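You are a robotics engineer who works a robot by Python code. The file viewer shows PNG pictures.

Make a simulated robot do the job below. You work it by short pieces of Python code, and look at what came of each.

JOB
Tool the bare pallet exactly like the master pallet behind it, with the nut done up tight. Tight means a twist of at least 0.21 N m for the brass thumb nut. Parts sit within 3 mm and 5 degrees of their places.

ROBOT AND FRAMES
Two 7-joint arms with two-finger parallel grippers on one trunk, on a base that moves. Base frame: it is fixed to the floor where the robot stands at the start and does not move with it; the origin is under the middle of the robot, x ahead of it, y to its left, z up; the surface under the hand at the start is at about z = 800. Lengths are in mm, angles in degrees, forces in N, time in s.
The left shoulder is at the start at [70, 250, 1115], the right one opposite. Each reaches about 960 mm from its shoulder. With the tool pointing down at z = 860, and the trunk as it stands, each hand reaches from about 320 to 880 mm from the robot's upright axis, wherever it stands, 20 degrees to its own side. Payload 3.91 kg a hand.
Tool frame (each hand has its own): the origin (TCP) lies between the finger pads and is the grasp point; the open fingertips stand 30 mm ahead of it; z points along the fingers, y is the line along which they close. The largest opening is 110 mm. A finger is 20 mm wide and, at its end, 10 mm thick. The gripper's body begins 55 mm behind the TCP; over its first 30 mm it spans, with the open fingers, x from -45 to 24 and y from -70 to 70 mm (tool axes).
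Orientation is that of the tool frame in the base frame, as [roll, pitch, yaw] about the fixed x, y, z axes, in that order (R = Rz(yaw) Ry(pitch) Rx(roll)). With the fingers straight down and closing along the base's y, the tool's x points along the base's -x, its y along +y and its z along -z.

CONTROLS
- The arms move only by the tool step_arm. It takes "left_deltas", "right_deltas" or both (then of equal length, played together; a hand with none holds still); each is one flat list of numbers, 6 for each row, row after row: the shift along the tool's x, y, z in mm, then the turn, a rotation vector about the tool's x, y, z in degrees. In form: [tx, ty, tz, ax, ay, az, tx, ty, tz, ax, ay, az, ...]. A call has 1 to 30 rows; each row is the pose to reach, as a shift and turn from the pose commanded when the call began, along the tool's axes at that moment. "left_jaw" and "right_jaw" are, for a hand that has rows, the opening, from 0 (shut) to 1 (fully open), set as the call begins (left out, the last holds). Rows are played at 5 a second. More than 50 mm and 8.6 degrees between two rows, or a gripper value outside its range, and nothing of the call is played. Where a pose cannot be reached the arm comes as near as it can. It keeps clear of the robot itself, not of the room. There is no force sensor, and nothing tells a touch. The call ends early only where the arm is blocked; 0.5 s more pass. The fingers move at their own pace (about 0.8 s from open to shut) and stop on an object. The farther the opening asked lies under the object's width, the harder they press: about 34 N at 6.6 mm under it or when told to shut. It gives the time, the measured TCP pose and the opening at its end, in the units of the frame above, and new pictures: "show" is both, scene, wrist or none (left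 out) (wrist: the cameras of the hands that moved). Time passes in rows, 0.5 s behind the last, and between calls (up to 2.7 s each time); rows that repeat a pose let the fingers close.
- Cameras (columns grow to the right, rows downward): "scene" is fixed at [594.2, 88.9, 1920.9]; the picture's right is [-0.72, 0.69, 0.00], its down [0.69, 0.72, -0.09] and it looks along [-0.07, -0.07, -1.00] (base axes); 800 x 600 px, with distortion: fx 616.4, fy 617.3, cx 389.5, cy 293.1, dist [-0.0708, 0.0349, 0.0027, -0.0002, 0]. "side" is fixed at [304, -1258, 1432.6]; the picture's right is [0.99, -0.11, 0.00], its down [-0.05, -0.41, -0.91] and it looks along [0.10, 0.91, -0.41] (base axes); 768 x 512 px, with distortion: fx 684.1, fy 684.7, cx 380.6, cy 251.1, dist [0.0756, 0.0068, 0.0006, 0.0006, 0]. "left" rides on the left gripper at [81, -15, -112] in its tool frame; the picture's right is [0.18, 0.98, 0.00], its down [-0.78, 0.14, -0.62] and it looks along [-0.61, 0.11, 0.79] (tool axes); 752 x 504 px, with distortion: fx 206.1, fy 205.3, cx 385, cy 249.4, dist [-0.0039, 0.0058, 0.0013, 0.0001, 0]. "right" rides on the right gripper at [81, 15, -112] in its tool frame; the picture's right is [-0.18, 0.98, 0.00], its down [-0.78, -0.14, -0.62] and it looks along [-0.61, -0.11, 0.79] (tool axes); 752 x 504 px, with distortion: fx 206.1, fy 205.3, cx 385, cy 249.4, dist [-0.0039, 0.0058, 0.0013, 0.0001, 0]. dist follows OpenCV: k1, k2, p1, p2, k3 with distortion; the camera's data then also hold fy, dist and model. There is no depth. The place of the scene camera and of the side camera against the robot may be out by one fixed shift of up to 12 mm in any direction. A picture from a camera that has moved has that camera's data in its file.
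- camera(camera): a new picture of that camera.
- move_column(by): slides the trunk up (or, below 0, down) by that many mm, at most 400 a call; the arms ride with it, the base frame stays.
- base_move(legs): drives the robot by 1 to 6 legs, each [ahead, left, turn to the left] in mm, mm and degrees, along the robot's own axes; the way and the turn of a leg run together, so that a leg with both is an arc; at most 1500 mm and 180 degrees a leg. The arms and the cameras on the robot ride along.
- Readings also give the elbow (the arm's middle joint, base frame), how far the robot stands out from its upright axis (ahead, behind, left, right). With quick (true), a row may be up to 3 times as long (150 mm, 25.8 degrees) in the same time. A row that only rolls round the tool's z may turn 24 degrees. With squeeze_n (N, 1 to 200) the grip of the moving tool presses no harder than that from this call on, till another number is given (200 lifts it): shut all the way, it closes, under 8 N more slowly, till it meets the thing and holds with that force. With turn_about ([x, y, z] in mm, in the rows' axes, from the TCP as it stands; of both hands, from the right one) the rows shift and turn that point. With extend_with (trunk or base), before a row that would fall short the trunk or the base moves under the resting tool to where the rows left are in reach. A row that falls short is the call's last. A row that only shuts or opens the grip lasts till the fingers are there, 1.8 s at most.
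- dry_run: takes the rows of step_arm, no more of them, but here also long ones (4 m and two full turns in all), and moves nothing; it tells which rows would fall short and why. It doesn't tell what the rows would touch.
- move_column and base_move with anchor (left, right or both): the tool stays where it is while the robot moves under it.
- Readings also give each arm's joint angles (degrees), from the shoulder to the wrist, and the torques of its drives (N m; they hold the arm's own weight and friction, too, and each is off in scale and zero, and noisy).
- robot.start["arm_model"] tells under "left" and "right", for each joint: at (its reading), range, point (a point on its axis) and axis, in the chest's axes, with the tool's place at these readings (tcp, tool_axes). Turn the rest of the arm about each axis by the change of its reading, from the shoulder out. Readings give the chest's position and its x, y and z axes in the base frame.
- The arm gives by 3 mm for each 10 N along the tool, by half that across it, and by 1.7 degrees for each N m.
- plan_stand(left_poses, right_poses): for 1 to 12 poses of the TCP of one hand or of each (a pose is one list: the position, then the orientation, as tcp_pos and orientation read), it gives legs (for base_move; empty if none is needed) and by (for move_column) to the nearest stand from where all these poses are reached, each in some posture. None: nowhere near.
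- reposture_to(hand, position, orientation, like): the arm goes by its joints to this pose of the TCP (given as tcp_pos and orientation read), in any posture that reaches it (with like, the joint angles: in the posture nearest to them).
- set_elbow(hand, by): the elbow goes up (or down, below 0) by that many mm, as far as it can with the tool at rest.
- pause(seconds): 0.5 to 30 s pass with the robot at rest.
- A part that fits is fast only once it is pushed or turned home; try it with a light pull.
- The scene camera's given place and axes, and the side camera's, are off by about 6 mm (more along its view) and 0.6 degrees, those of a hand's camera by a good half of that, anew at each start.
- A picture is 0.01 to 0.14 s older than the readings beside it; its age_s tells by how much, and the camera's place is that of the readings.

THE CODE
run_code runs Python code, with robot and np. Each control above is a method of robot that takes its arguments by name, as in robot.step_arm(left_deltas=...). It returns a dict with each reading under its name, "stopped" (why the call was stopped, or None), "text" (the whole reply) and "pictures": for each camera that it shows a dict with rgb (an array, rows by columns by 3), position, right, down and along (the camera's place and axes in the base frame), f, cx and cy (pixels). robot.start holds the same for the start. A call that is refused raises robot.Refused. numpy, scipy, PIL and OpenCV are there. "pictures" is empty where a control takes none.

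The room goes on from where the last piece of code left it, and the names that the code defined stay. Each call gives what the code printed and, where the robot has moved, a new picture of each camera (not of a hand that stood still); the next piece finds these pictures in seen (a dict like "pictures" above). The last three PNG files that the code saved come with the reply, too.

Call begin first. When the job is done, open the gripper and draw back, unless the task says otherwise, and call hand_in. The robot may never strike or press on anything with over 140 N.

Request:
begin()

```text
The code runs in /workdir/runs/start0.
clock: 0.0
left_tcp_pos: [544.4, 180.1, 1057.1]
left_orientation: [-180.0, -0.1, -179.9]
left_opening: 110.0
left_joint angles: [83.9, 38.2, -61.2, 106.8, 92.5, -115.2, 67.9]
left_joint torques: [21.92, 0.8, 8.32, -0.22, -0.21, -0.54, -0.12]
left_elbow: [396.4, 482.9, 1092.6]
right_tcp_pos: [460.5, -198.4, 1117.4]
right_orientation: [179.9, -0.1, -179.9]
right_opening: 110.1
right_joint angles: [94.3, 44.6, -62.5, 117.5, -72.1, 115.2, -102.4]
right_joint torques: [17.98, -0.81, 7.74, -4.2, -0.14, -0.26, -0.16]
right_elbow: [365.6, -514.7, 1144.9]
trunk travel left (down, up): [-550.0, 390.0]
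robot x, y, heading: [1.7, -2.4, -0.1]
stands out: [595.0, 290.0, 566.0, 599.0]
chest position: [4.0, 0.7, 1114.3]
chest axes: [[1.0, 0.0, -0.0039], [0.0, 1.0, 0.0001], [0.0039, -0.0001, 1.0]]
at 0 s; pictures: scene, right, left, side
```

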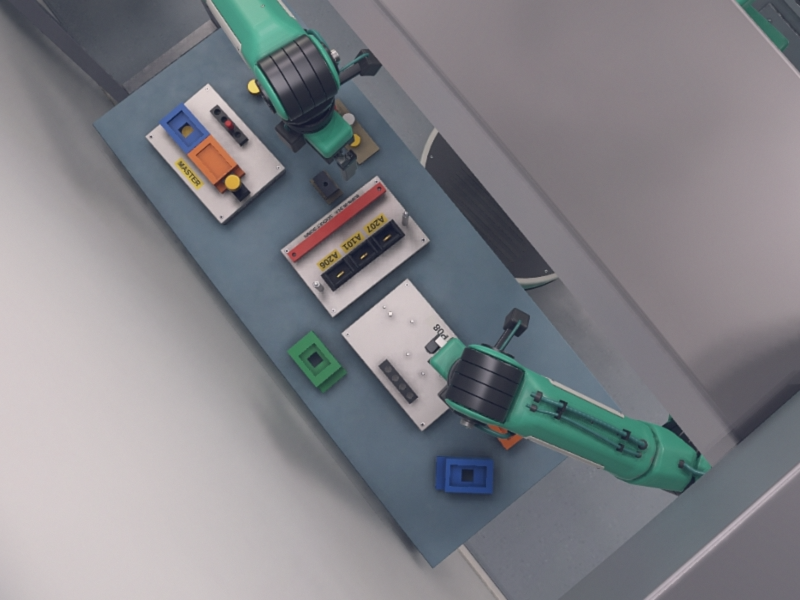

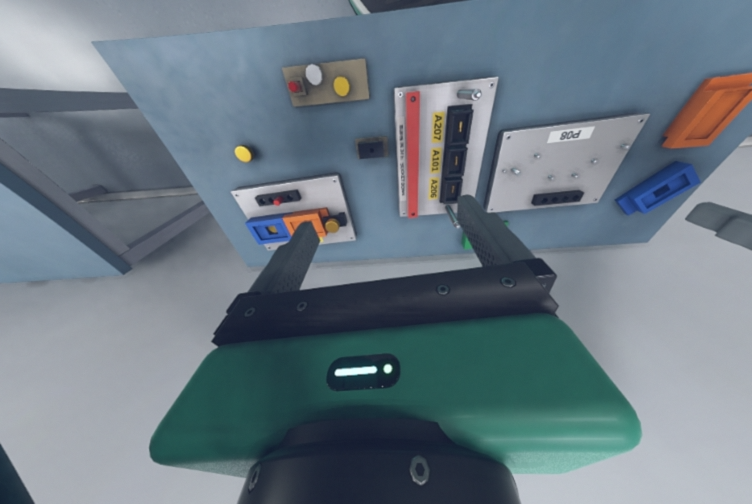

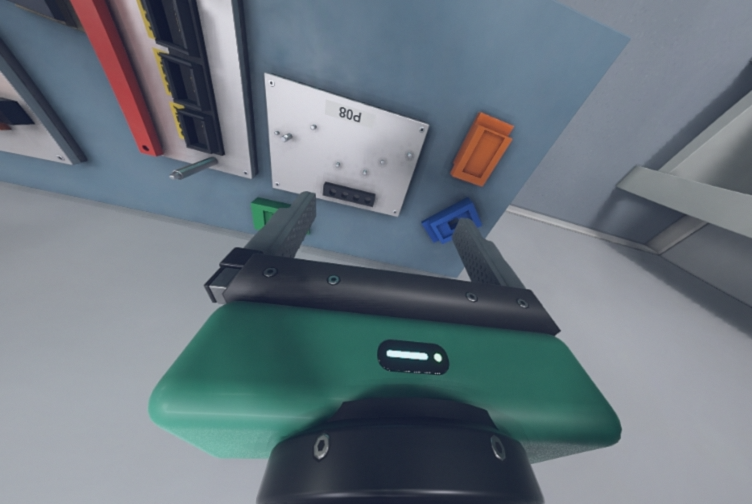

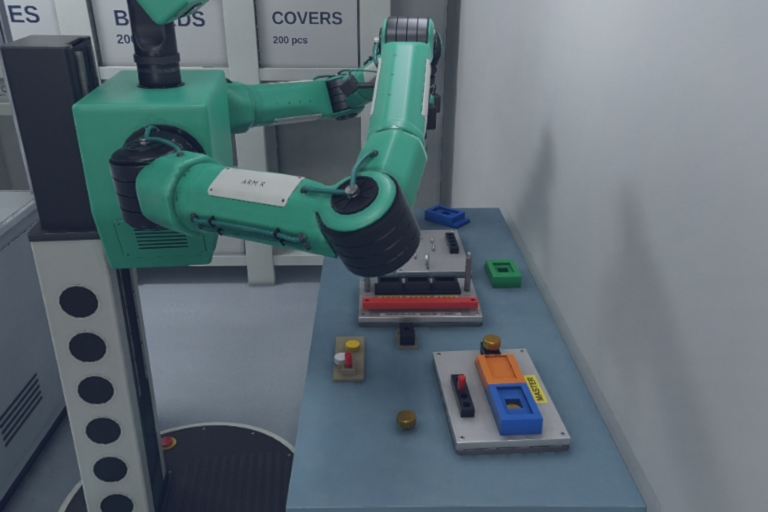

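```python
import cv2, numpy as np
from PIL import Image
from scipy.spatial.transform import Rotation as Rot
S=robot.start
print(S.keys())
for k,v in S['pictures'].items():
    print(k,{a:(b if a!='rgb' else b.shape) for a,b in v.items()})
print(S['arm_model'])
def crop(img,x0,y0,x1,y1,s,name):
    c=img[y0:y1,x0:x1]
    c=cv2.resize(c,None,fx=s,fy=s,interpolation=cv2.INTER_CUBIC)
    Image.fromarray(c).save(name)
sc=S['pictures']['scene']['rgb']
crop(sc,130,60,400,240,4.5,'a.png')
crop(sc,270,160,540,510,3.5,'b.png')
crop(S['pictures']['side']['rgb'],310,190,600,470,4,'c.png')
```

```text
dict_keys(['stopped', 'text', 'clock', 'left_tcp_pos', 'left_orientation', 'left_opening', 'left_joint angles', 'left_joint torques', 'left_elbow', 'right_tcp_pos', 'right_orientation', 'right_opening', 'right_joint angles', 'right_joint torques', 'right_elbow', 'trunk travel left (down, up)', 'robot x, y, heading', 'stands out', 'chest position', 'chest axes', 'pictures', 'arm_model'])
scene {'position': array([ 594.2,   88.9, 1920.9]), 'right': array([-0.721 ,  0.6929,  0.    ]), 'down': array([ 0.6898,  0.7178, -0.094 ]), 'along': array([-0.0651, -0.0678, -0.9956]), 'f': 616.4, 'cx': 389.5, 'cy': 293.1, 'fy': 617.3, 'dist': array([-0.0708,  0.0349,  0.0027, -0.0002,  0.    ]), 'model': 'radial', 'age_s': 0.093, 'rgb': (600, 800, 3)}
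right {'position': array([ 378.9, -183.9, 1231.1]), 'right': array([1.782e-01, 9.840e-01, 2.000e-04]), 'down': array([ 0.7758, -0.1406,  0.6152]), 'along': array([ 0.6054, -0.1095, -0.7884]), 'f': 206.1, 'cx': 385.0, 'cy': 249.4, 'fy': 205.3, 'dist': array([-0.0039,  0.0058,  0.0013,  0.0001,  0.    ]), 'model': 'radial', 'age_s': 0.035, 'rgb': (504, 752, 3)}
left {'position': array([ 462. ,  167.4, 1167.4]), 'right': array([-1.782e-01,  9.840e-01,  6.000e-04]), 'down': array([0.7766, 0.1402, 0.6142]), 'along': array([ 0.6043,  0.1099, -0.7891]), 'f': 206.1, 'cx': 385.0, 'cy': 249.4, 'fy': 205.3, 'dist': array([-0.0039,  0.0058,  0.0013,  0.0001,  0.    ]), 'model': 'radial', 'age_s': 0.026, 'rgb': (504, 752, 3)}
side {'position': array([  304. , -1258. ,  1432.6]), 'right': array([ 0.9939, -0.1107,  0.    ]), 'down': array([-0.0455, -0.4088, -0.9115]), 'along': array([ 0.1009,  0.9059, -0.4114]), 'f': 684.1, 'cx': 380.6, 'cy': 251.1, 'fy': 684.7, 'dist': array([0.0756, 0.0068, 0.0006, 0.0006, 0.    ]), 'model': 'radial', 'age_s': 0.09, 'rgb': (512, 768, 3)}
{'left': {'at': [83.89, 38.2, -61.21, 106.77, 92.46, -115.25, 67.87], 'range': [[-66.0, 170.0], [-23.0, 147.0], [-147.0, 147.0], [2.0, 144.0], [-164.0, 164.0], [-115.0, 115.0], [-172.0, 172.0]], 'point': [[65.6, 174.5, 0.6], [65.6, 250.1, 0.6], [159.4, 324.4, -9.1], [390.1, 483.8, -23.2], [448.4, 392.4, 28.5], [533.5, 181.6, 136.4], [533.8, 181.6, 81.4]], 'axis': [[0.0, -1.0, 0.0001], [0.1025, 0.0001, 0.9947], [-0.7817, -0.6185, 0.0806], [0.2065, -0.3786, -0.9022], [-0.338, 0.8378, -0.4289], [-0.9262, -0.3769, -0.0063], [-0.0068, 0.0, 1.0]], 'slides': [False, False, False, False, False, False, False], 'tcp': [534.8, 181.6, -53.6], 'tool_axes': [[-1.0, -0.0001, -0.0068], [-0.0001, 1.0, 0.0], [0.0068, 0.0, -1.0]]}, 'right':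 {'at': [94.26, 44.6, -62.47, 117.46, -72.11, 115.17, -102.39], 'range': [[-66.0, 170.0], [-23.0, 147.0], [-147.0, 147.0], [2.0, 144.0], [-164.0, 164.0], [-115.0, 115.0], [-172.0, 172.0]], 'point': [[65.6, -174.3, 0.6], [65.6, -249.9, 0.6], [150.8, -334.1, 7.3], [361.3, -518.1, 33.1], [401.9, -420.0, 89.3], [450.1, -197.6, 196.6], [450.4, -197.6, 141.6]], 'axis': [[0.0, -1.0, 0.0001], [0.0782, -0.0001, -0.9969], [0.7099, -0.7021, 0.0558], [-0.3929, -0.3291, 0.8587], [0.1914, 0.8841, 0.4263], [-0.9767, 0.2147, -0.0068], [0.0069, -0.0003, -1.0]], 'slides': [False, False, False, False, False, False, False], 'tcp': [451.4, -197.7, 6.6], 'tool_axes': [[-1.0, 0.0001, -0.0069], [0.0001, 1.0, -0.0003], [0.0069, -0.0003, -1.0]]}}
at 0 s; pictures: a.png, b.png, c.png
```

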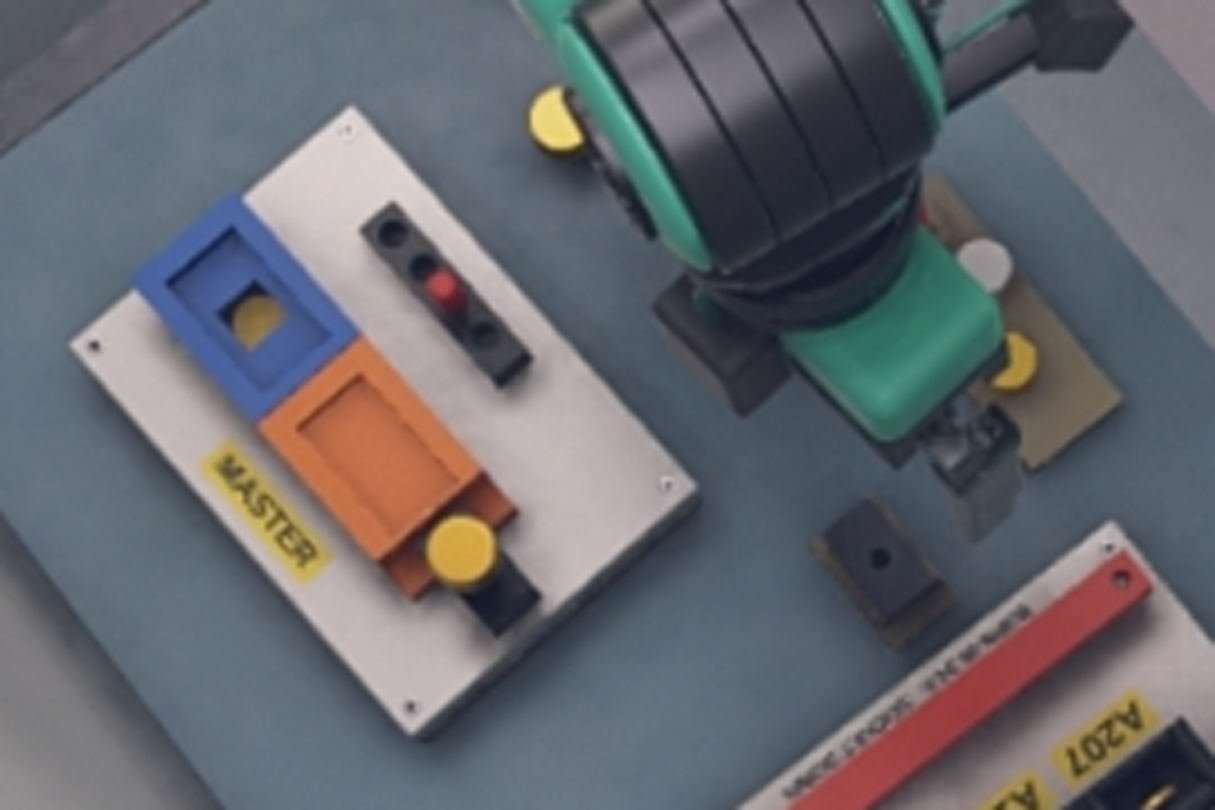

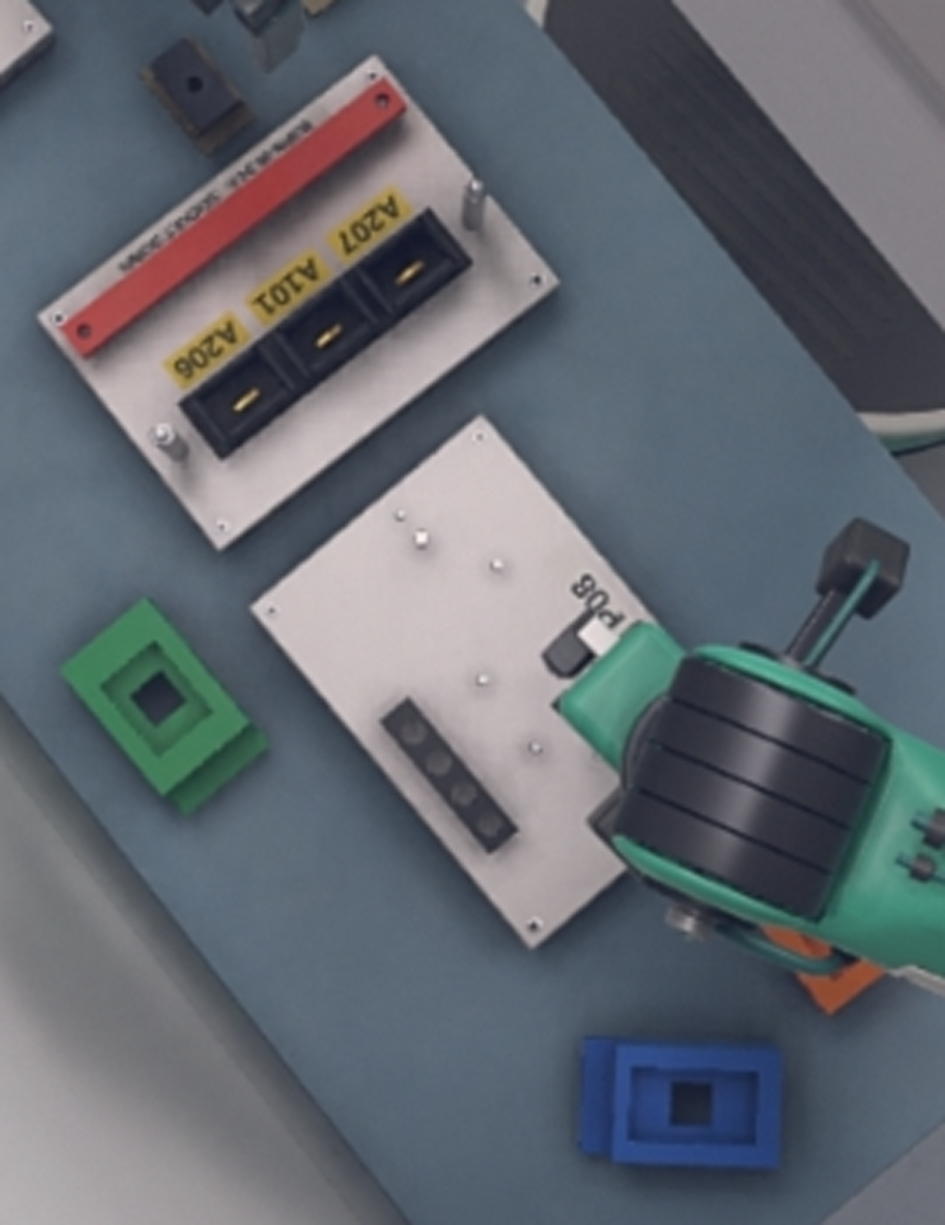

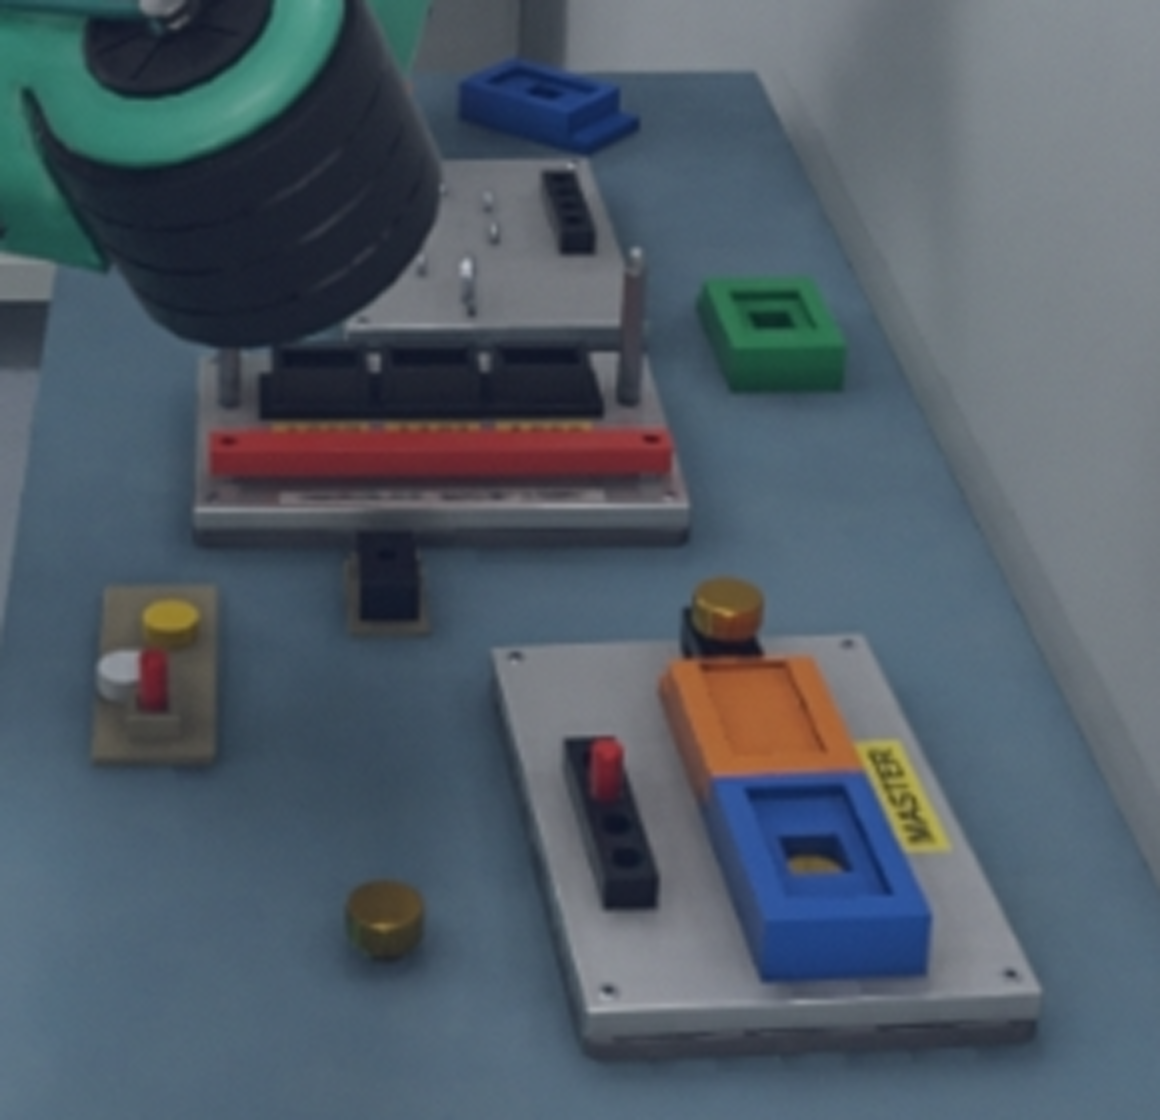

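```python
import time
def K_of(p): return np.array([[p['f'],0,p['cx']],[0,p.get('fy',p['f']),p['cy']],[0,0,1.]])
def Rc(p):
    M=np.array([p['right'],p['down'],p['along']],float).T
    U,_,Vt=np.linalg.svd(M); return U@Vt
def ray(p,u,v):
    n=cv2.undistortPoints(np.array([[[u,v]]],float),K_of(p),np.array(p['dist'],float))[0,0]
    d=Rc(p)@np.array([n[0],n[1],1.]); return np.array(p['position'],float),d/np.linalg.norm(d)
def bp(p,u,v,z):
    o,d=ray(p,u,v); return o+d*(z-o[2])/d[2]
def proj(p,X):
    X=np.atleast_2d(np.array(X,float)); Xc=(X-np.array(p['position']))@Rc(p)
    uv,_=cv2.projectPoints(Xc,np.zeros(3),np.zeros(3),K_of(p),np.array(p['dist'],float)); return uv[:,0]
def tri(obs):
    A=np.zeros((3,3));b=np.zeros(3)
    for p,u,v in obs:
        o,d=ray(p,u,v);M=np.eye(3)-np.outer(d,d);A+=M;b+=M@o
    X=np.linalg.solve(A,b)
    return X,[np.round(proj(p,X)[0]-[u,v],1) for p,u,v in obs]
P0=S['pictures']
np.set_printoptions(precision=1,suppress=True,linewidth=200)
def sa(u,v): return (130+(u+.5)/4.5-.5,60+(v+.5)/4.5-.5)
def sb(u,v): return (270+(u+.5)/3.5-.5,160+(v+.5)/3.5-.5)
def s_c(u,v): return (310+(u+.5)/4-.5,190+(v+.5)/4-.5)
for n,a,b in [('m1',sa(345,131),s_c(608,990)),('m2',sa(95,346),s_c(1010,974)),('m3',sa(410,707),s_c(848,643)),('m4',sa(667,484),s_c(516,656)),
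  ('mnut',sa(461,548),s_c(728,595)),('peg',sa(443,285),s_c(606,747)),('nut',sa(558,118),s_c(385,901)),('clamp',sa(880,557),s_c(386,554)),
  ('ydisc',sa(1008,358),s_c(171,616)),('b1',sb(479,436),s_c(363,320)),('stud',sb(421,538),s_c(467,260)),('blue',sb(691,1103),s_c(543,88))]:
    print(n,tri([(P0['scene'],*a),(P0['side'],*b)]))
for n,a in [('tc1',(95,124)),('tc2',(433,567)),('b2',sb(272,610)),('b3',sb(533,925)),('green',sb(158,697)),('orange',(508,435))]:
    print(n,bp(P0['scene'],*a,800),bp(P0['scene'],*a,820))
```

```text
m1 (array([ 501. , -511. ,  805.1]), [array([ 0.4, -0.2]), array([0.6, 0. ])])
m2 (array([ 641. , -515.5,  804.4]), [array([-0.2,  0.1]), array([-0.3,  0. ])])
m3 (array([ 648.2, -306. ,  805.7]), [array([-0.1,  0. ]), array([-0.1,  0. ])])
m4 (array([ 508. , -301.3,  805.7]), [array([-0.,  0.]), array([-0., -0.])])
mnut (array([ 588.6, -326. ,  845.1]), [array([-0.3,  0.1]), array([-0.3,  0. ])])
peg (array([ 519.5, -415.6,  838.2]), [array([ 0.1, -0.1]), array([0.1, 0. ])])
nut (array([ 431.8, -452.4,  803.2]), [array([ 0.5, -0.3]), array([0.7, 0.1])])
clamp (array([ 465.8, -216.6,  807.4]), [array([ 0.1, -0. ]), array([0.1, 0. ])])
ydisc (array([ 367.9, -244.1,  799.2]), [array([ 0., -0.]), array([0., 0.])])
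b1 (array([488.1,  22.7, 806.4]), [array([-0.1,  0.1]), array([-0.2, -0. ])])
stud (array([546.7,  41.2, 829.5]), [array([ 0.2, -0.1]), array([0.2, 0. ])])
blue (array([646.8, 341.1, 808.2]), [array([-0.4,  0.3]), array([-0.4, -0. ])])
tc1 [ 701.7 -613.1  800. ] [ 699.8 -600.5  820. ]
tc2 [802.1 416.4 800. ] [798.4 410.6 820. ]
b2 [627.6  13.1 800. ] [627.   14.5 820. ]
b3 [642.  222.6 800. ] [641.1 220.2 820. ]
green [701.    4.8 800. ] [699.1   6.3 820. ]
orange [544.4 344.3 800. ] [545.2 339.7 820. ]
at 0 s; pictures: none, as the robot has not moved
```

```python
class St: pass
st=St(); st.last=S; st.log=[]
def Rrpy(o): return Rot.from_euler('xyz',o,degrees=True).as_matrix()
def meas(h,r=None):
    r=r or st.last
    return np.array(r[h+'_tcp_pos'],float),Rrpy(r[h+'_orientation'])
st.cmd={h:meas(h) for h in('left','right')}
RD=np.diag([-1.,1,-1])
def Rdown(yaw=0,pitch=0,roll=0):
    # yaw about base z; pitch>0 : fingers lean toward +x (before yaw); roll about x
    return Rot.from_euler('z',yaw,degrees=True).as_matrix()@Rot.from_euler('y',-pitch,degrees=True).as_matrix()@Rot.from_euler('x',roll,degrees=True).as_matrix()@RD
def interp(p0,R0,p1,R1,n):
    rv=Rot.from_matrix(R0.T@R1).as_rotvec()
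    return [(p0+(p1-p0)*k/n,R0@Rot.from_rotvec(rv*k/n).as_matrix()) for k in range(1,n+1)]
def rows_of(h,poses):
    p0,R0=st.cmd[h];out=[]
    for p,R in poses:
        out+=list(R0.T@(p-p0))+list(np.degrees(Rot.from_matrix(R0.T@R).as_rotvec()))
    return [float(x) for x in out]
def path(h,wps,step=30,ang=7):
    p0,R0=st.cmd[h];poses=[]
    for p,R in wps:
        p=np.array(p,float); R=R0 if R is None else R
        a=np.degrees(Rot.from_matrix(R0.T@R).magnitude())
        n=max(1,int(np.ceil(max(np.linalg.norm(p-p0)/step,a/ang))))
        poses+=interp(p0,R0,p,R,n);p0,R0=p,R
    return poses
def rep(h,r=None):
    r=r or st.last;p,R=meas(h,r);pc,Rc_=st.cmd[h]
    e=np.degrees(Rot.from_matrix(R@Rc_.T).as_rotvec())
    print(h,'t',r['clock'],'pos',p,'ori',r[h+'_orientation'],'err',p-pc,np.round(e,2).tolist(),'open',r[h+'_opening'],'\n   q',r[h+'_joint angles'],'tau',r[h+'_joint torques'],'STOP' if r['stopped'] else '',r['stopped'] or '')
def play(h,poses,jaw=None,show=None,quiet=False,**kw):
    r=None
    for i in range(0,len(poses),30):
        ch=poses[i:i+30];a={h+'_deltas':rows_of(h,ch)}
        if jaw is not None:a[h+'_jaw']=float(np.clip(jaw/110.,0,1))
        if show and i+30>=len(poses):a['show']=show
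        r=robot.step_arm(**a,**kw);st.last=r
        if r['stopped']:
            print('STOPPED',r['text']);st.cmd[h]=meas(h);return r
        st.cmd[h]=ch[-1]
    if not quiet:rep(h)
    return r
def go(h,p,R=None,step=30,ang=7,hold=0,**kw):
    poses=path(h,[(p,R)],step,ang);poses+=[poses[-1]]*hold
    return play(h,poses,**kw)
def dry(h,wps):
    poses=[(np.array(p,float),R) for p,R in wps]
    print(robot.dry_run(**{h+'_deltas':rows_of(h,poses)})['text'])
pics={}
def snap(cam,name):
    r=robot.camera(camera=cam);p=r['pictures'][cam];p=dict(p)
    if cam in('left','right'):
        p['tcp']=meas(cam,r if cam+'_tcp_pos' in r else None);p['hand']=cam
    pics[name]=p;return p
dry('right',[((560,-420,930),Rdown())])
dry('left',[((450,420,1050),Rdown())])
go('left',(450,430,1050),Rdown())
go('right',(560,-410,1000),Rdown())
go('right',(600,-410,905),Rdown())
p=snap('right','m1');print({k:v for k,v in p.items() if k!='rgb'})
crop(p['rgb'],200,0,560,250,3.5,'a.png')
```

```text
every row is in reach
every row is in reach
left t 2.9 pos [ 447.6  429.6 1053. ] ori [-180.0, -0.1, -179.9] err [-2.4 -0.4  3. ] [-0.0, 0.1, 0.1] open 110.0 
   q [96.4, 79.3, -75.4, 117.4, 101.0, -107.8, 40.0] tau [11.84, -2.08, 8.24, -1.32, -0.2, -0.54, -0.07]  
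right t 5.8 pos [ 555.9 -408.6 1001.4] ori [179.9, -0.1, -179.9] err [-4.1  1.4  1.4] [0.1, 0.1, 0.1] open 110.1 
   q [92.8, 66.2, -81.9, 102.1, -86.7, 100.2, -143.8] tau [16.85, -0.58, 9.48, -1.34, -0.08, -0.18, -0.11]  
right t 7.1 pos [ 599.8 -409.5  906.6] ori [179.9, -0.2, -179.9] err [-0.2  0.5  1.6] [0.1, 0.2, 0.1] open 110.1 
   q [87.4, 62.1, -88.5, 94.9, -91.3, 89.4, -147.2] tau [18.17, 0.37, 9.73, -0.22, -0.23, -0.31, -0.1]  
{'position': array([ 518.2, -396.6, 1019.1]), 'right': array([ 0.2,  1. , -0. ]), 'down': array([ 0.8, -0.1,  0.6]), 'along': array([ 0.6, -0.1, -0.8]), 'f': 206.1, 'cx': 385.0, 'cy': 249.4, 'fy': 205.3, 'dist': array([-0.,  0.,  0.,  0.,  0.]), 'model': 'radial', 'age_s': 0.023, 'tcp': (array([ 599.8, -409.5,  906.6]), array([[-1., -0., -0.],
       [-0.,  1.,  0.],
       [ 0.,  0., -1.]])), 'hand': 'right'}
at 7 s; pictures: scene, right, left, side, a.png
```

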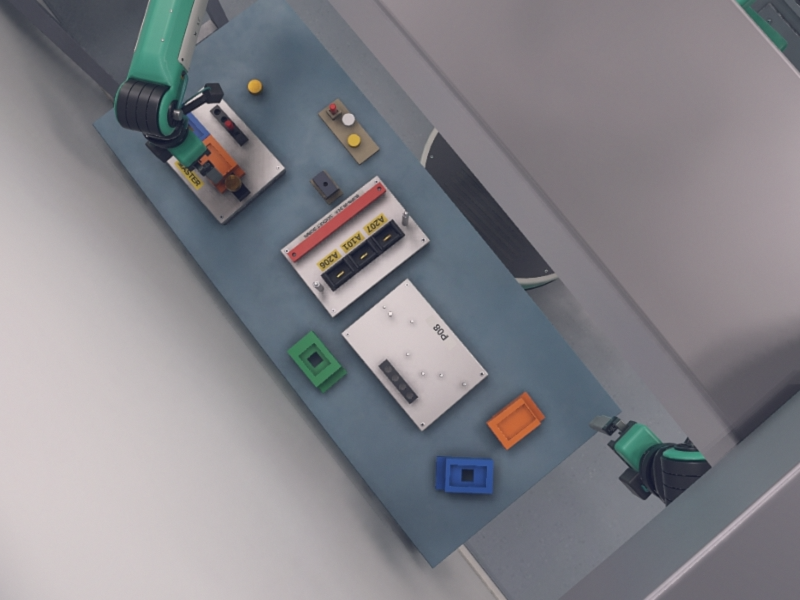

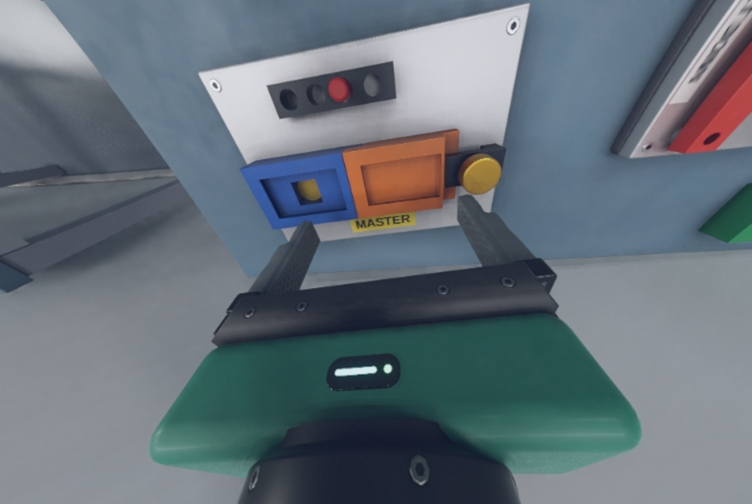

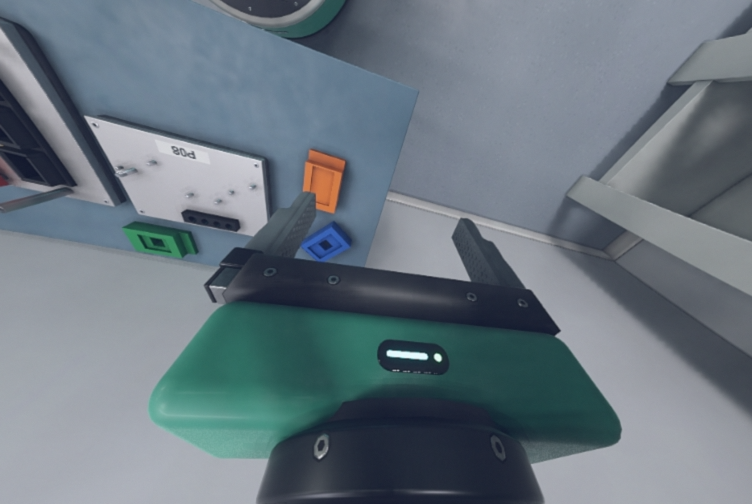

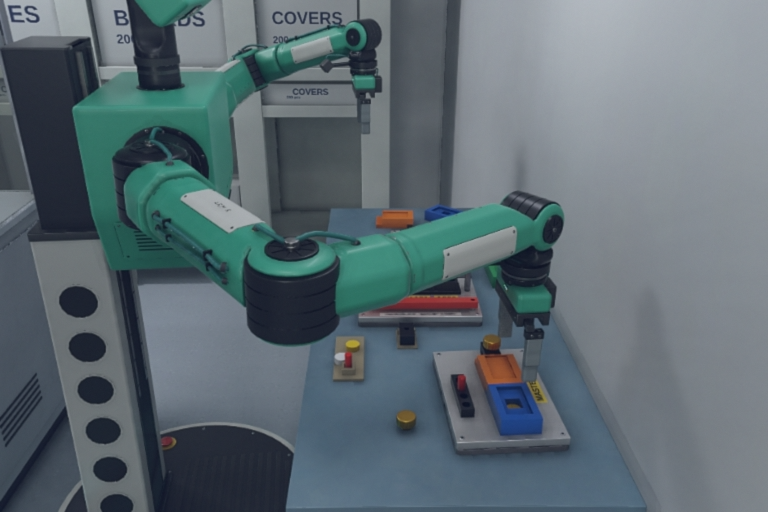

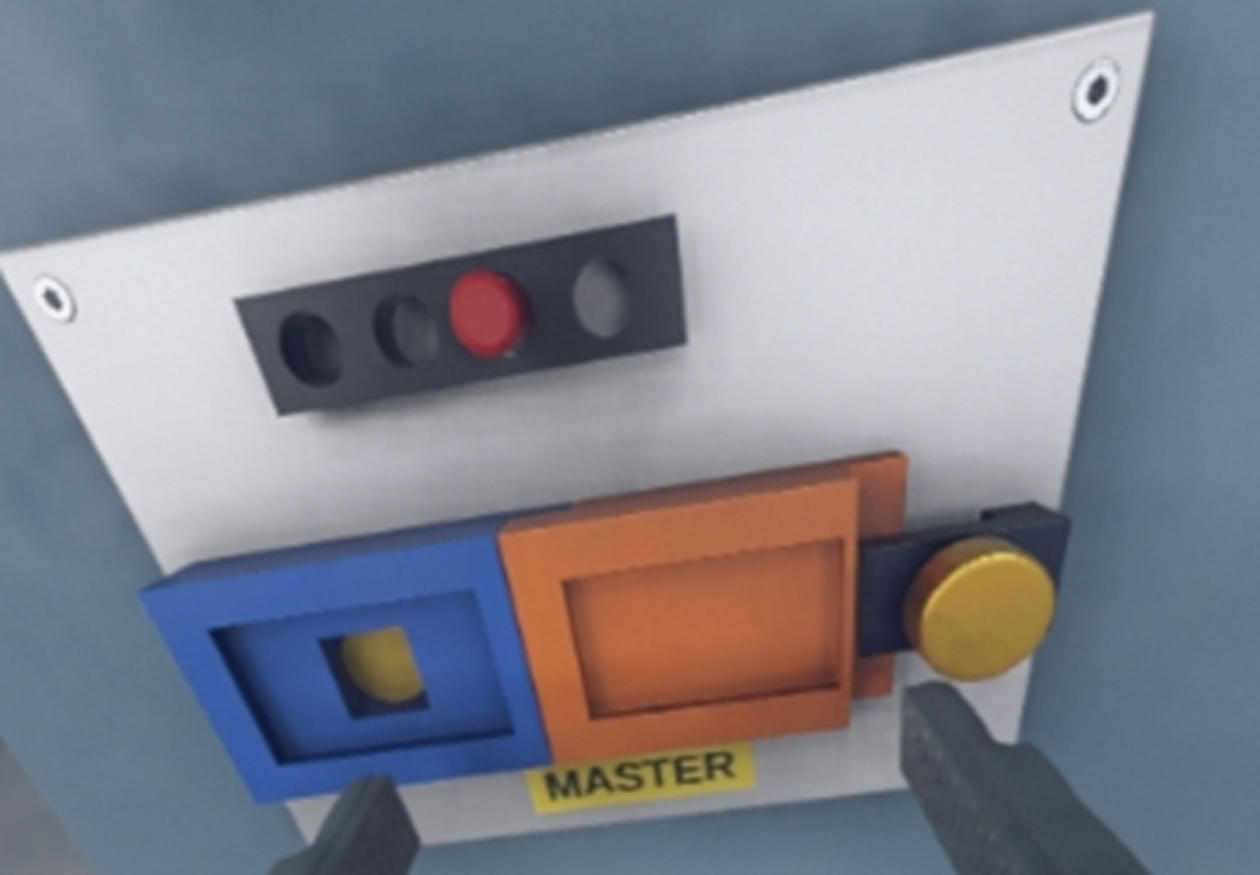

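```python
pics['s0']=seen['scene'];pics['side0']=seen['side']
def ortho(p,cx,cy,z,w,h,s=4,yaw=0):
    # picture: right=+y, down=+x (like the hand cameras), rotated by yaw
    uu,vv=np.meshgrid(np.arange(int(w*s)),np.arange(int(h*s)))
    a=(vv+.5)/s-h/2;b=(uu+.5)/s-w/2;c,sn=np.cos(np.radians(yaw)),np.sin(np.radians(yaw))
    X=np.stack([cx+c*a-sn*b,cy+sn*a+c*b,np.full(a.shape,z)],-1).reshape(-1,3)
    Xc=(X-np.array(p['position']))@Rc(p);x=Xc[:,0]/Xc[:,2];y=Xc[:,1]/Xc[:,2]
    k1,k2,p1,p2,k3=p['dist'];r2=x*x+y*y;d=1+k1*r2+k2*r2*r2
    xd=x*d+2*p1*x*y+p2*(r2+2*x*x);yd=y*d+p1*(r2+2*y*y)+2*p2*x*y
    mu=(p['f']*xd+p['cx']).reshape(a.shape).astype('f4');mv=(p['fy']*yd+p['cy']).reshape(a.shape).astype('f4')
    mu[(Xc[:,2]<=0).reshape(a.shape)]=-100
    return cv2.remap(p['rgb'],mu,mv,cv2.INTER_CUBIC)
def save(img,n): Image.fromarray(np.ascontiguousarray(img)).save(n)
r=robot.pause(seconds=1);st.last=r;rep('right');rep('left')
go('right',(665,-460,885),Rdown(),hold=2);p=snap('right','m2');crop(p['rgb'],250,0,610,250,3.5,'a.png')
go('right',(665,-460,905),Rdown());
go('right',(640,-340,900),Rdown(),hold=2);p=snap('right','m3');crop(p['rgb'],150,0,510,250,3.5,'b.png')
go('right',(560,-370,895),Rdown(0,20),hold=2);p=snap('right','m4');crop(p['rgb'],180,0,580,270,3.2,'c.png')
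```

```text
right t 8.1 pos [ 599.4 -409.4  906.5] ori [179.9, -0.1, -179.9] err [-0.6  0.6  1.5] [0.1, 0.1, 0.1] open 110.1 
   q [87.4, 62.1, -88.5, 95.0, -91.3, 89.3, -147.1] tau [18.41, 0.47, 9.67, -0.68, -0.12, -0.24, -0.16]  
left t 8.1 pos [ 446.8  429.2 1053. ] ori [-180.0, -0.1, -179.9] err [-3.2 -0.8  3. ] [-0.0, 0.1, 0.1] open 110.0 
   q [100.0, 79.4, -79.4, 117.4, 101.4, -107.2, 39.9] tau [11.65, -3.12, 8.26, -1.51, -0.23, -0.51, -0.07]  
right t 9.2 pos [ 664.1 -460.9  885.7] ori [179.9, -0.1, -179.9] err [-0.9 -0.9  0.7] [0.1, 0.1, 0.1] open 110.1 
   q [85.6, 56.3, -88.2, 76.8, -91.9, 87.5, -159.5] tau [20.21, 1.05, 9.01, -0.15, -0.25, -0.33, -0.1]  
right t 9.9 pos [ 665.9 -460.2  905.7] ori [179.9, -0.1, -179.9] err [ 0.9 -0.2  0.7] [0.1, 0.1, 0.1] open 110.1 
   q [87.1, 56.4, -87.6, 77.1, -91.6, 89.6, -159.3] tau [20.24, 0.18, 9.29, -0.96, -0.12, -0.21, -0.21]  
right t 11.6 pos [ 638.1 -341.1  901.7] ori [179.9, -0.1, -179.9] err [-1.9 -1.1  1.7] [0.1, 0.1, 0.1] open 110.1 
   q [86.6, 52.0, -88.0, 90.1, -92.1, 89.2, -142.0] tau [21.22, 0.8, 10.07, -0.74, -0.02, -0.19, -0.19]  
right t 13.0 pos [ 557.1 -369.4  896.3] ori [-179.9, 20.0, -179.9] err [-2.9  0.6  1.3] [-0.09, -0.0, 0.07] open 110.1 
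   q [82.7, 70.8, -87.4, 116.9, -109.2, 73.6, -131.5] tau [14.71, 1.6, 9.31, 0.2, -0.36, -0.36, -0.22]
at 13 s; pictures: scene, right, side, a.png, b.png, c.png
```

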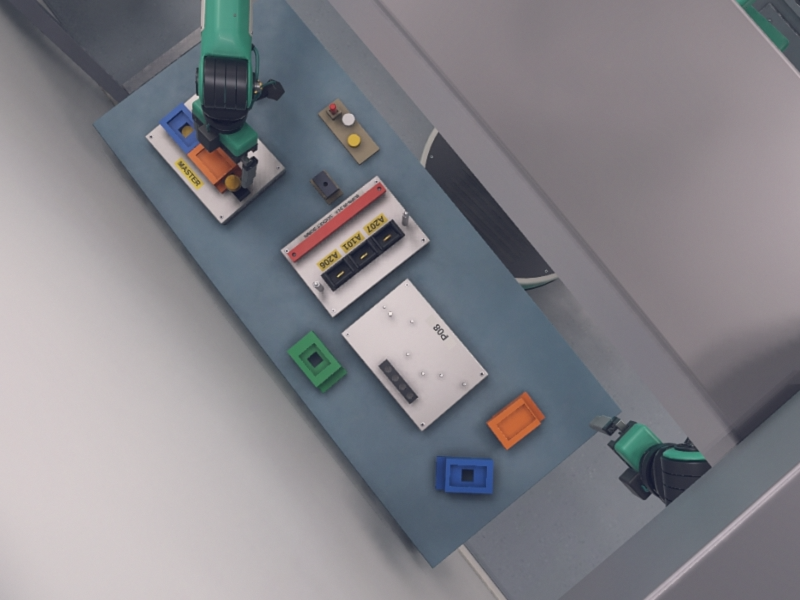

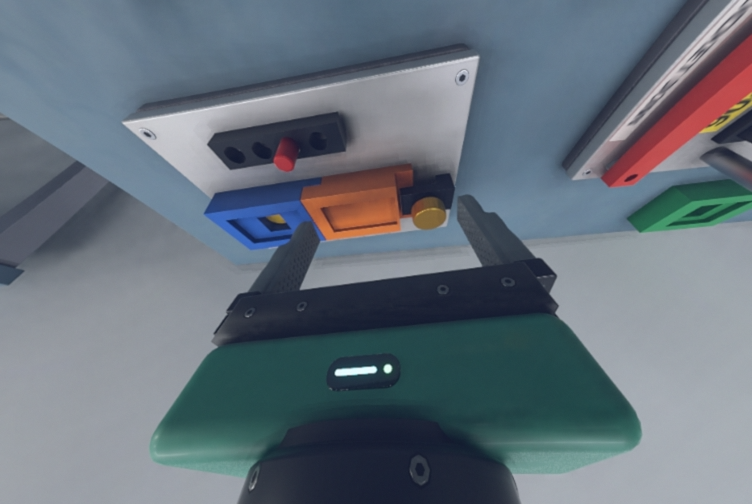

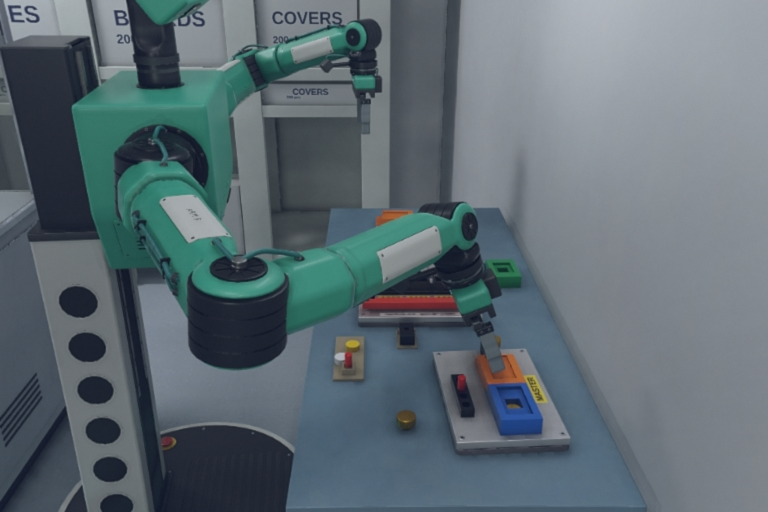

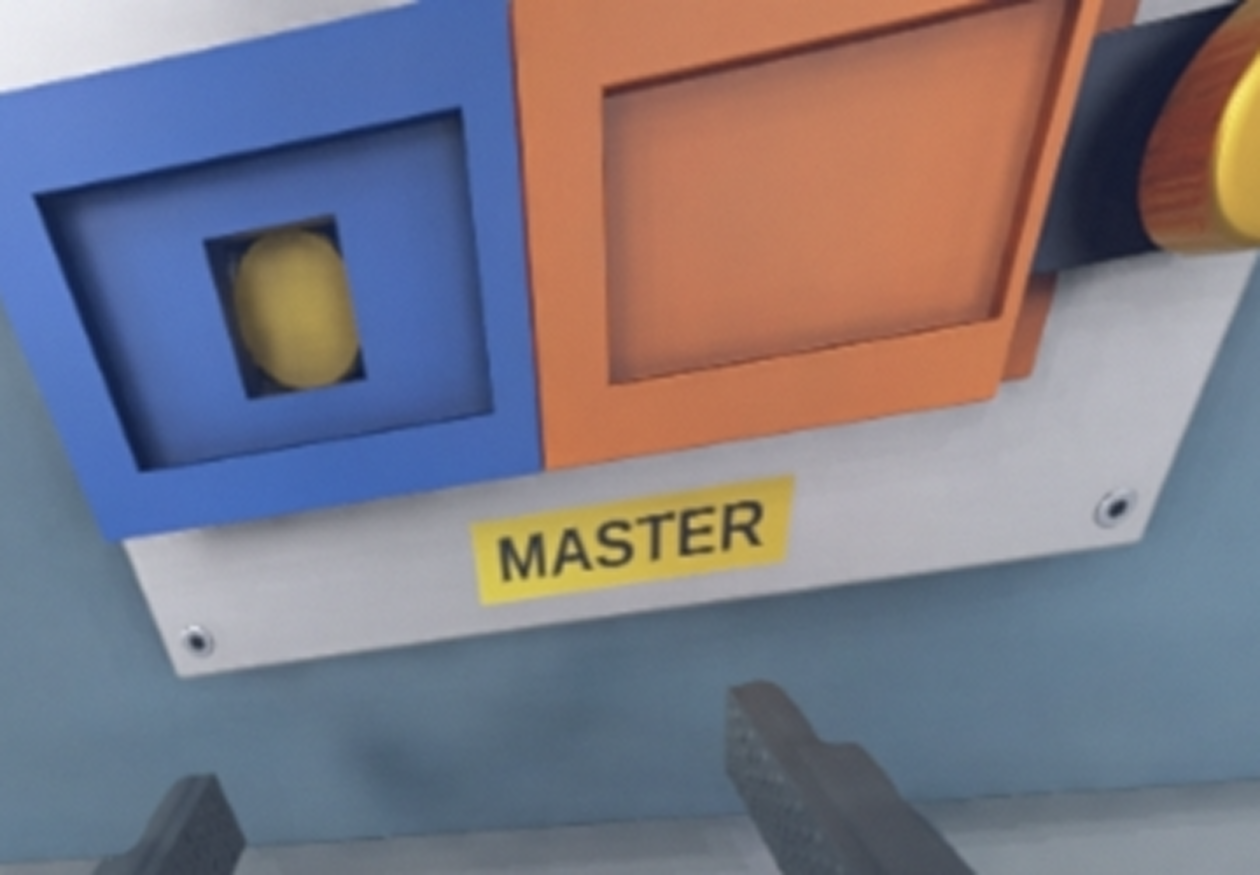

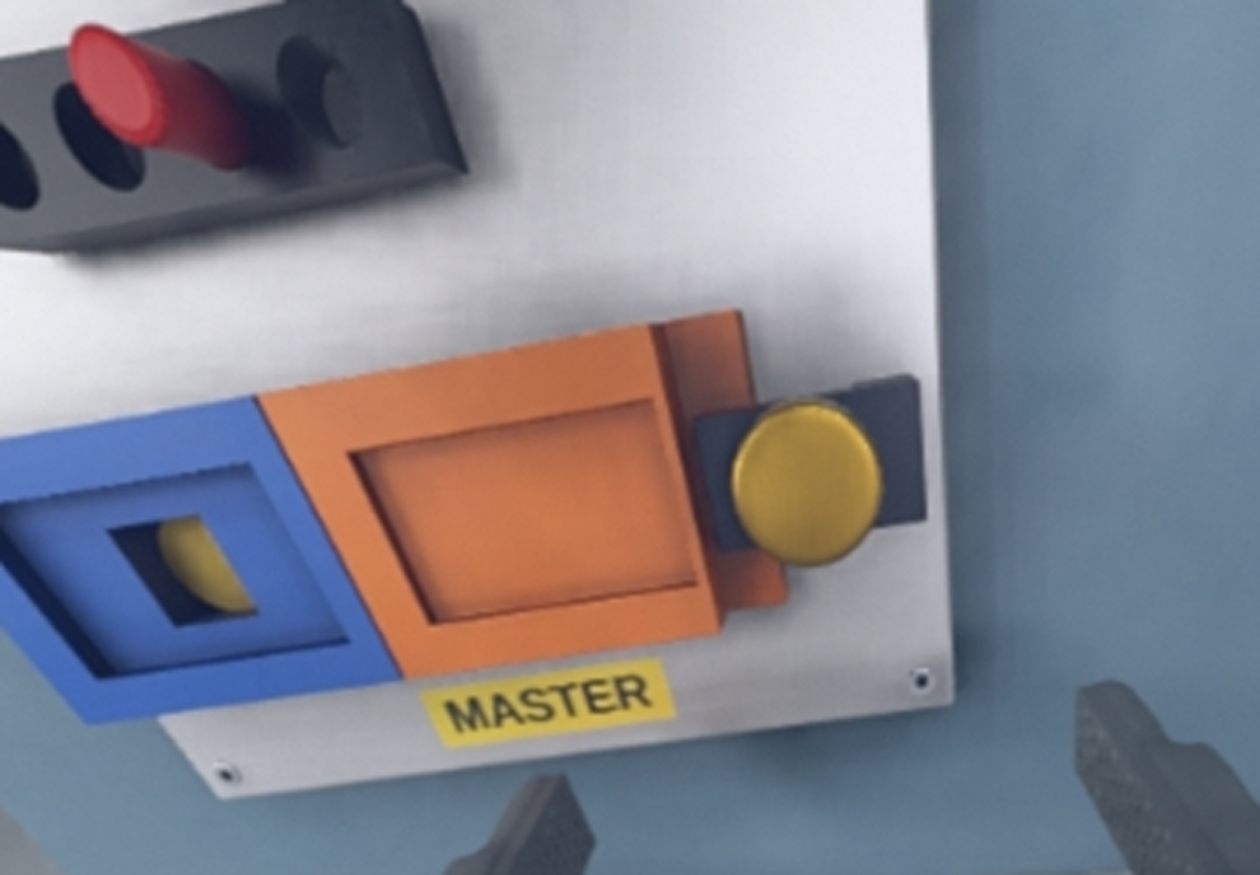

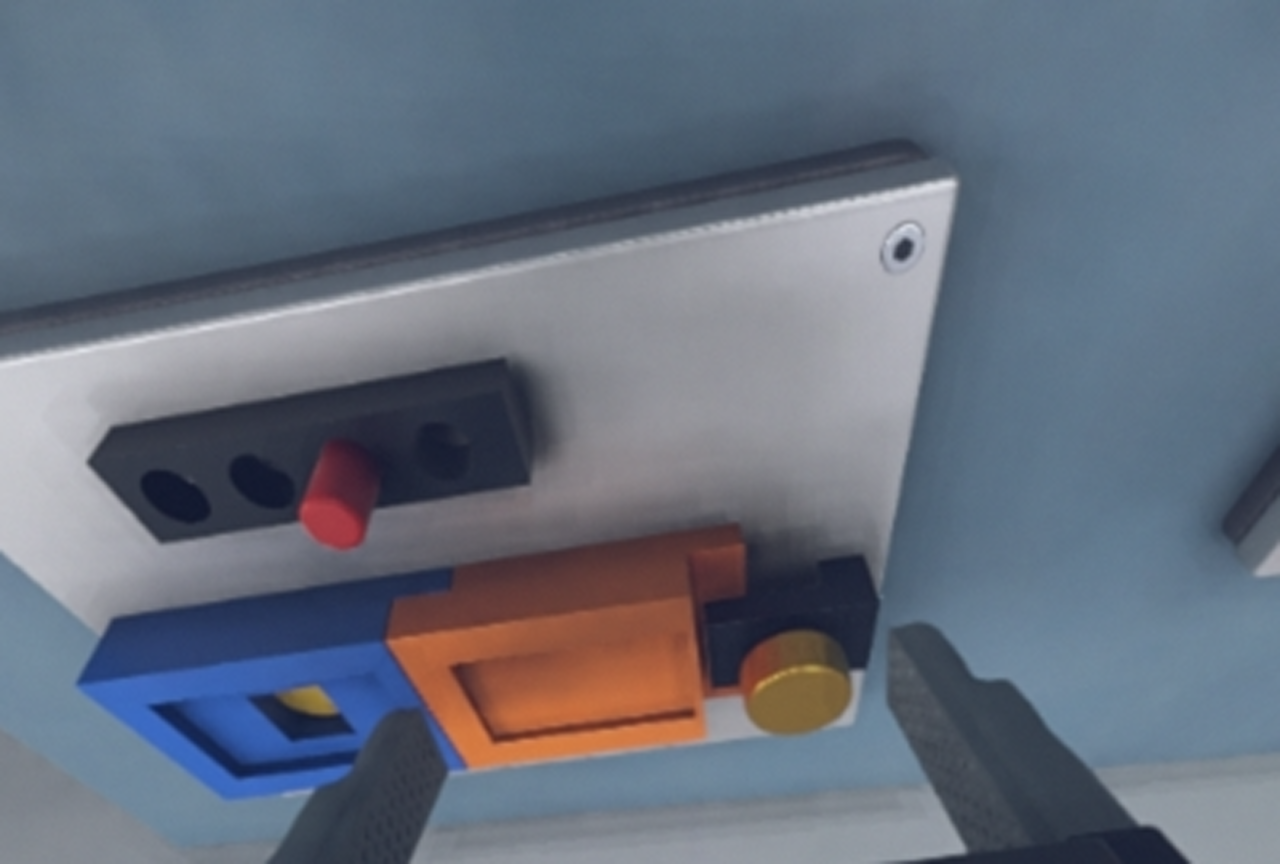

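```python
go('right',(540,-400,930),Rdown())
go('right',(470,-440,860),Rdown(),hold=2);p=snap('right','nut1');crop(p['rgb'],250,0,610,250,3.5,'a.png')
go('right',(420,-280,880),Rdown(),hold=2);p=snap('right','tray1');crop(p['rgb'],230,0,590,250,3.5,'b.png')
go('right',(490,-235,875),Rdown(),hold=2);p=snap('right','clamp1');crop(p['rgb'],250,0,610,250,3.5,'c.png')
```

```text
right t 14.2 pos [ 538.5 -399.7  931. ] ori [179.9, 0.0, -179.9] err [-1.5  0.3  1. ] [0.1, 0.0, 0.1] open 110.1 
   q [87.2, 68.7, -85.4, 107.4, -90.4, 92.1, -141.4] tau [15.8, 0.15, 9.55, -0.36, -0.26, -0.22, -0.11]  
right t 15.6 pos [ 467.4 -439.7  861.2] ori [180.0, 0.1, -179.9] err [-2.6  0.3  1.2] [0.0, -0.1, 0.1] open 110.1 
   q [79.5, 80.1, -88.2, 116.0, -95.5, 82.9, -144.0] tau [11.54, 1.98, 8.97, -0.09, -0.01, -0.19, -0.11]  
right t 17.3 pos [ 419.1 -280.1  881.7] ori [180.0, 0.0, -179.9] err [-0.9 -0.1  1.7] [0.0, 0.0, 0.1] open 110.1 
   q [82.6, 66.5, -89.2, 132.2, -96.4, 87.5, -114.3] tau [13.13, 1.29, 7.87, 0.15, -0.01, -0.32, -0.2]  
right t 18.5 pos [ 487.6 -234.5  875.8] ori [180.0, 0.0, -179.9] err [-2.4  0.5  0.8] [0.0, 0.0, 0.1] open 110.1 
   q [83.9, 54.7, -90.0, 120.5, -95.7, 87.4, -114.2] tau [16.45, 0.81, 8.64, 0.76, -0.24, -0.33, -0.17]
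at 19 s; pictures: scene, right, side, a.png, b.png, c.png
```

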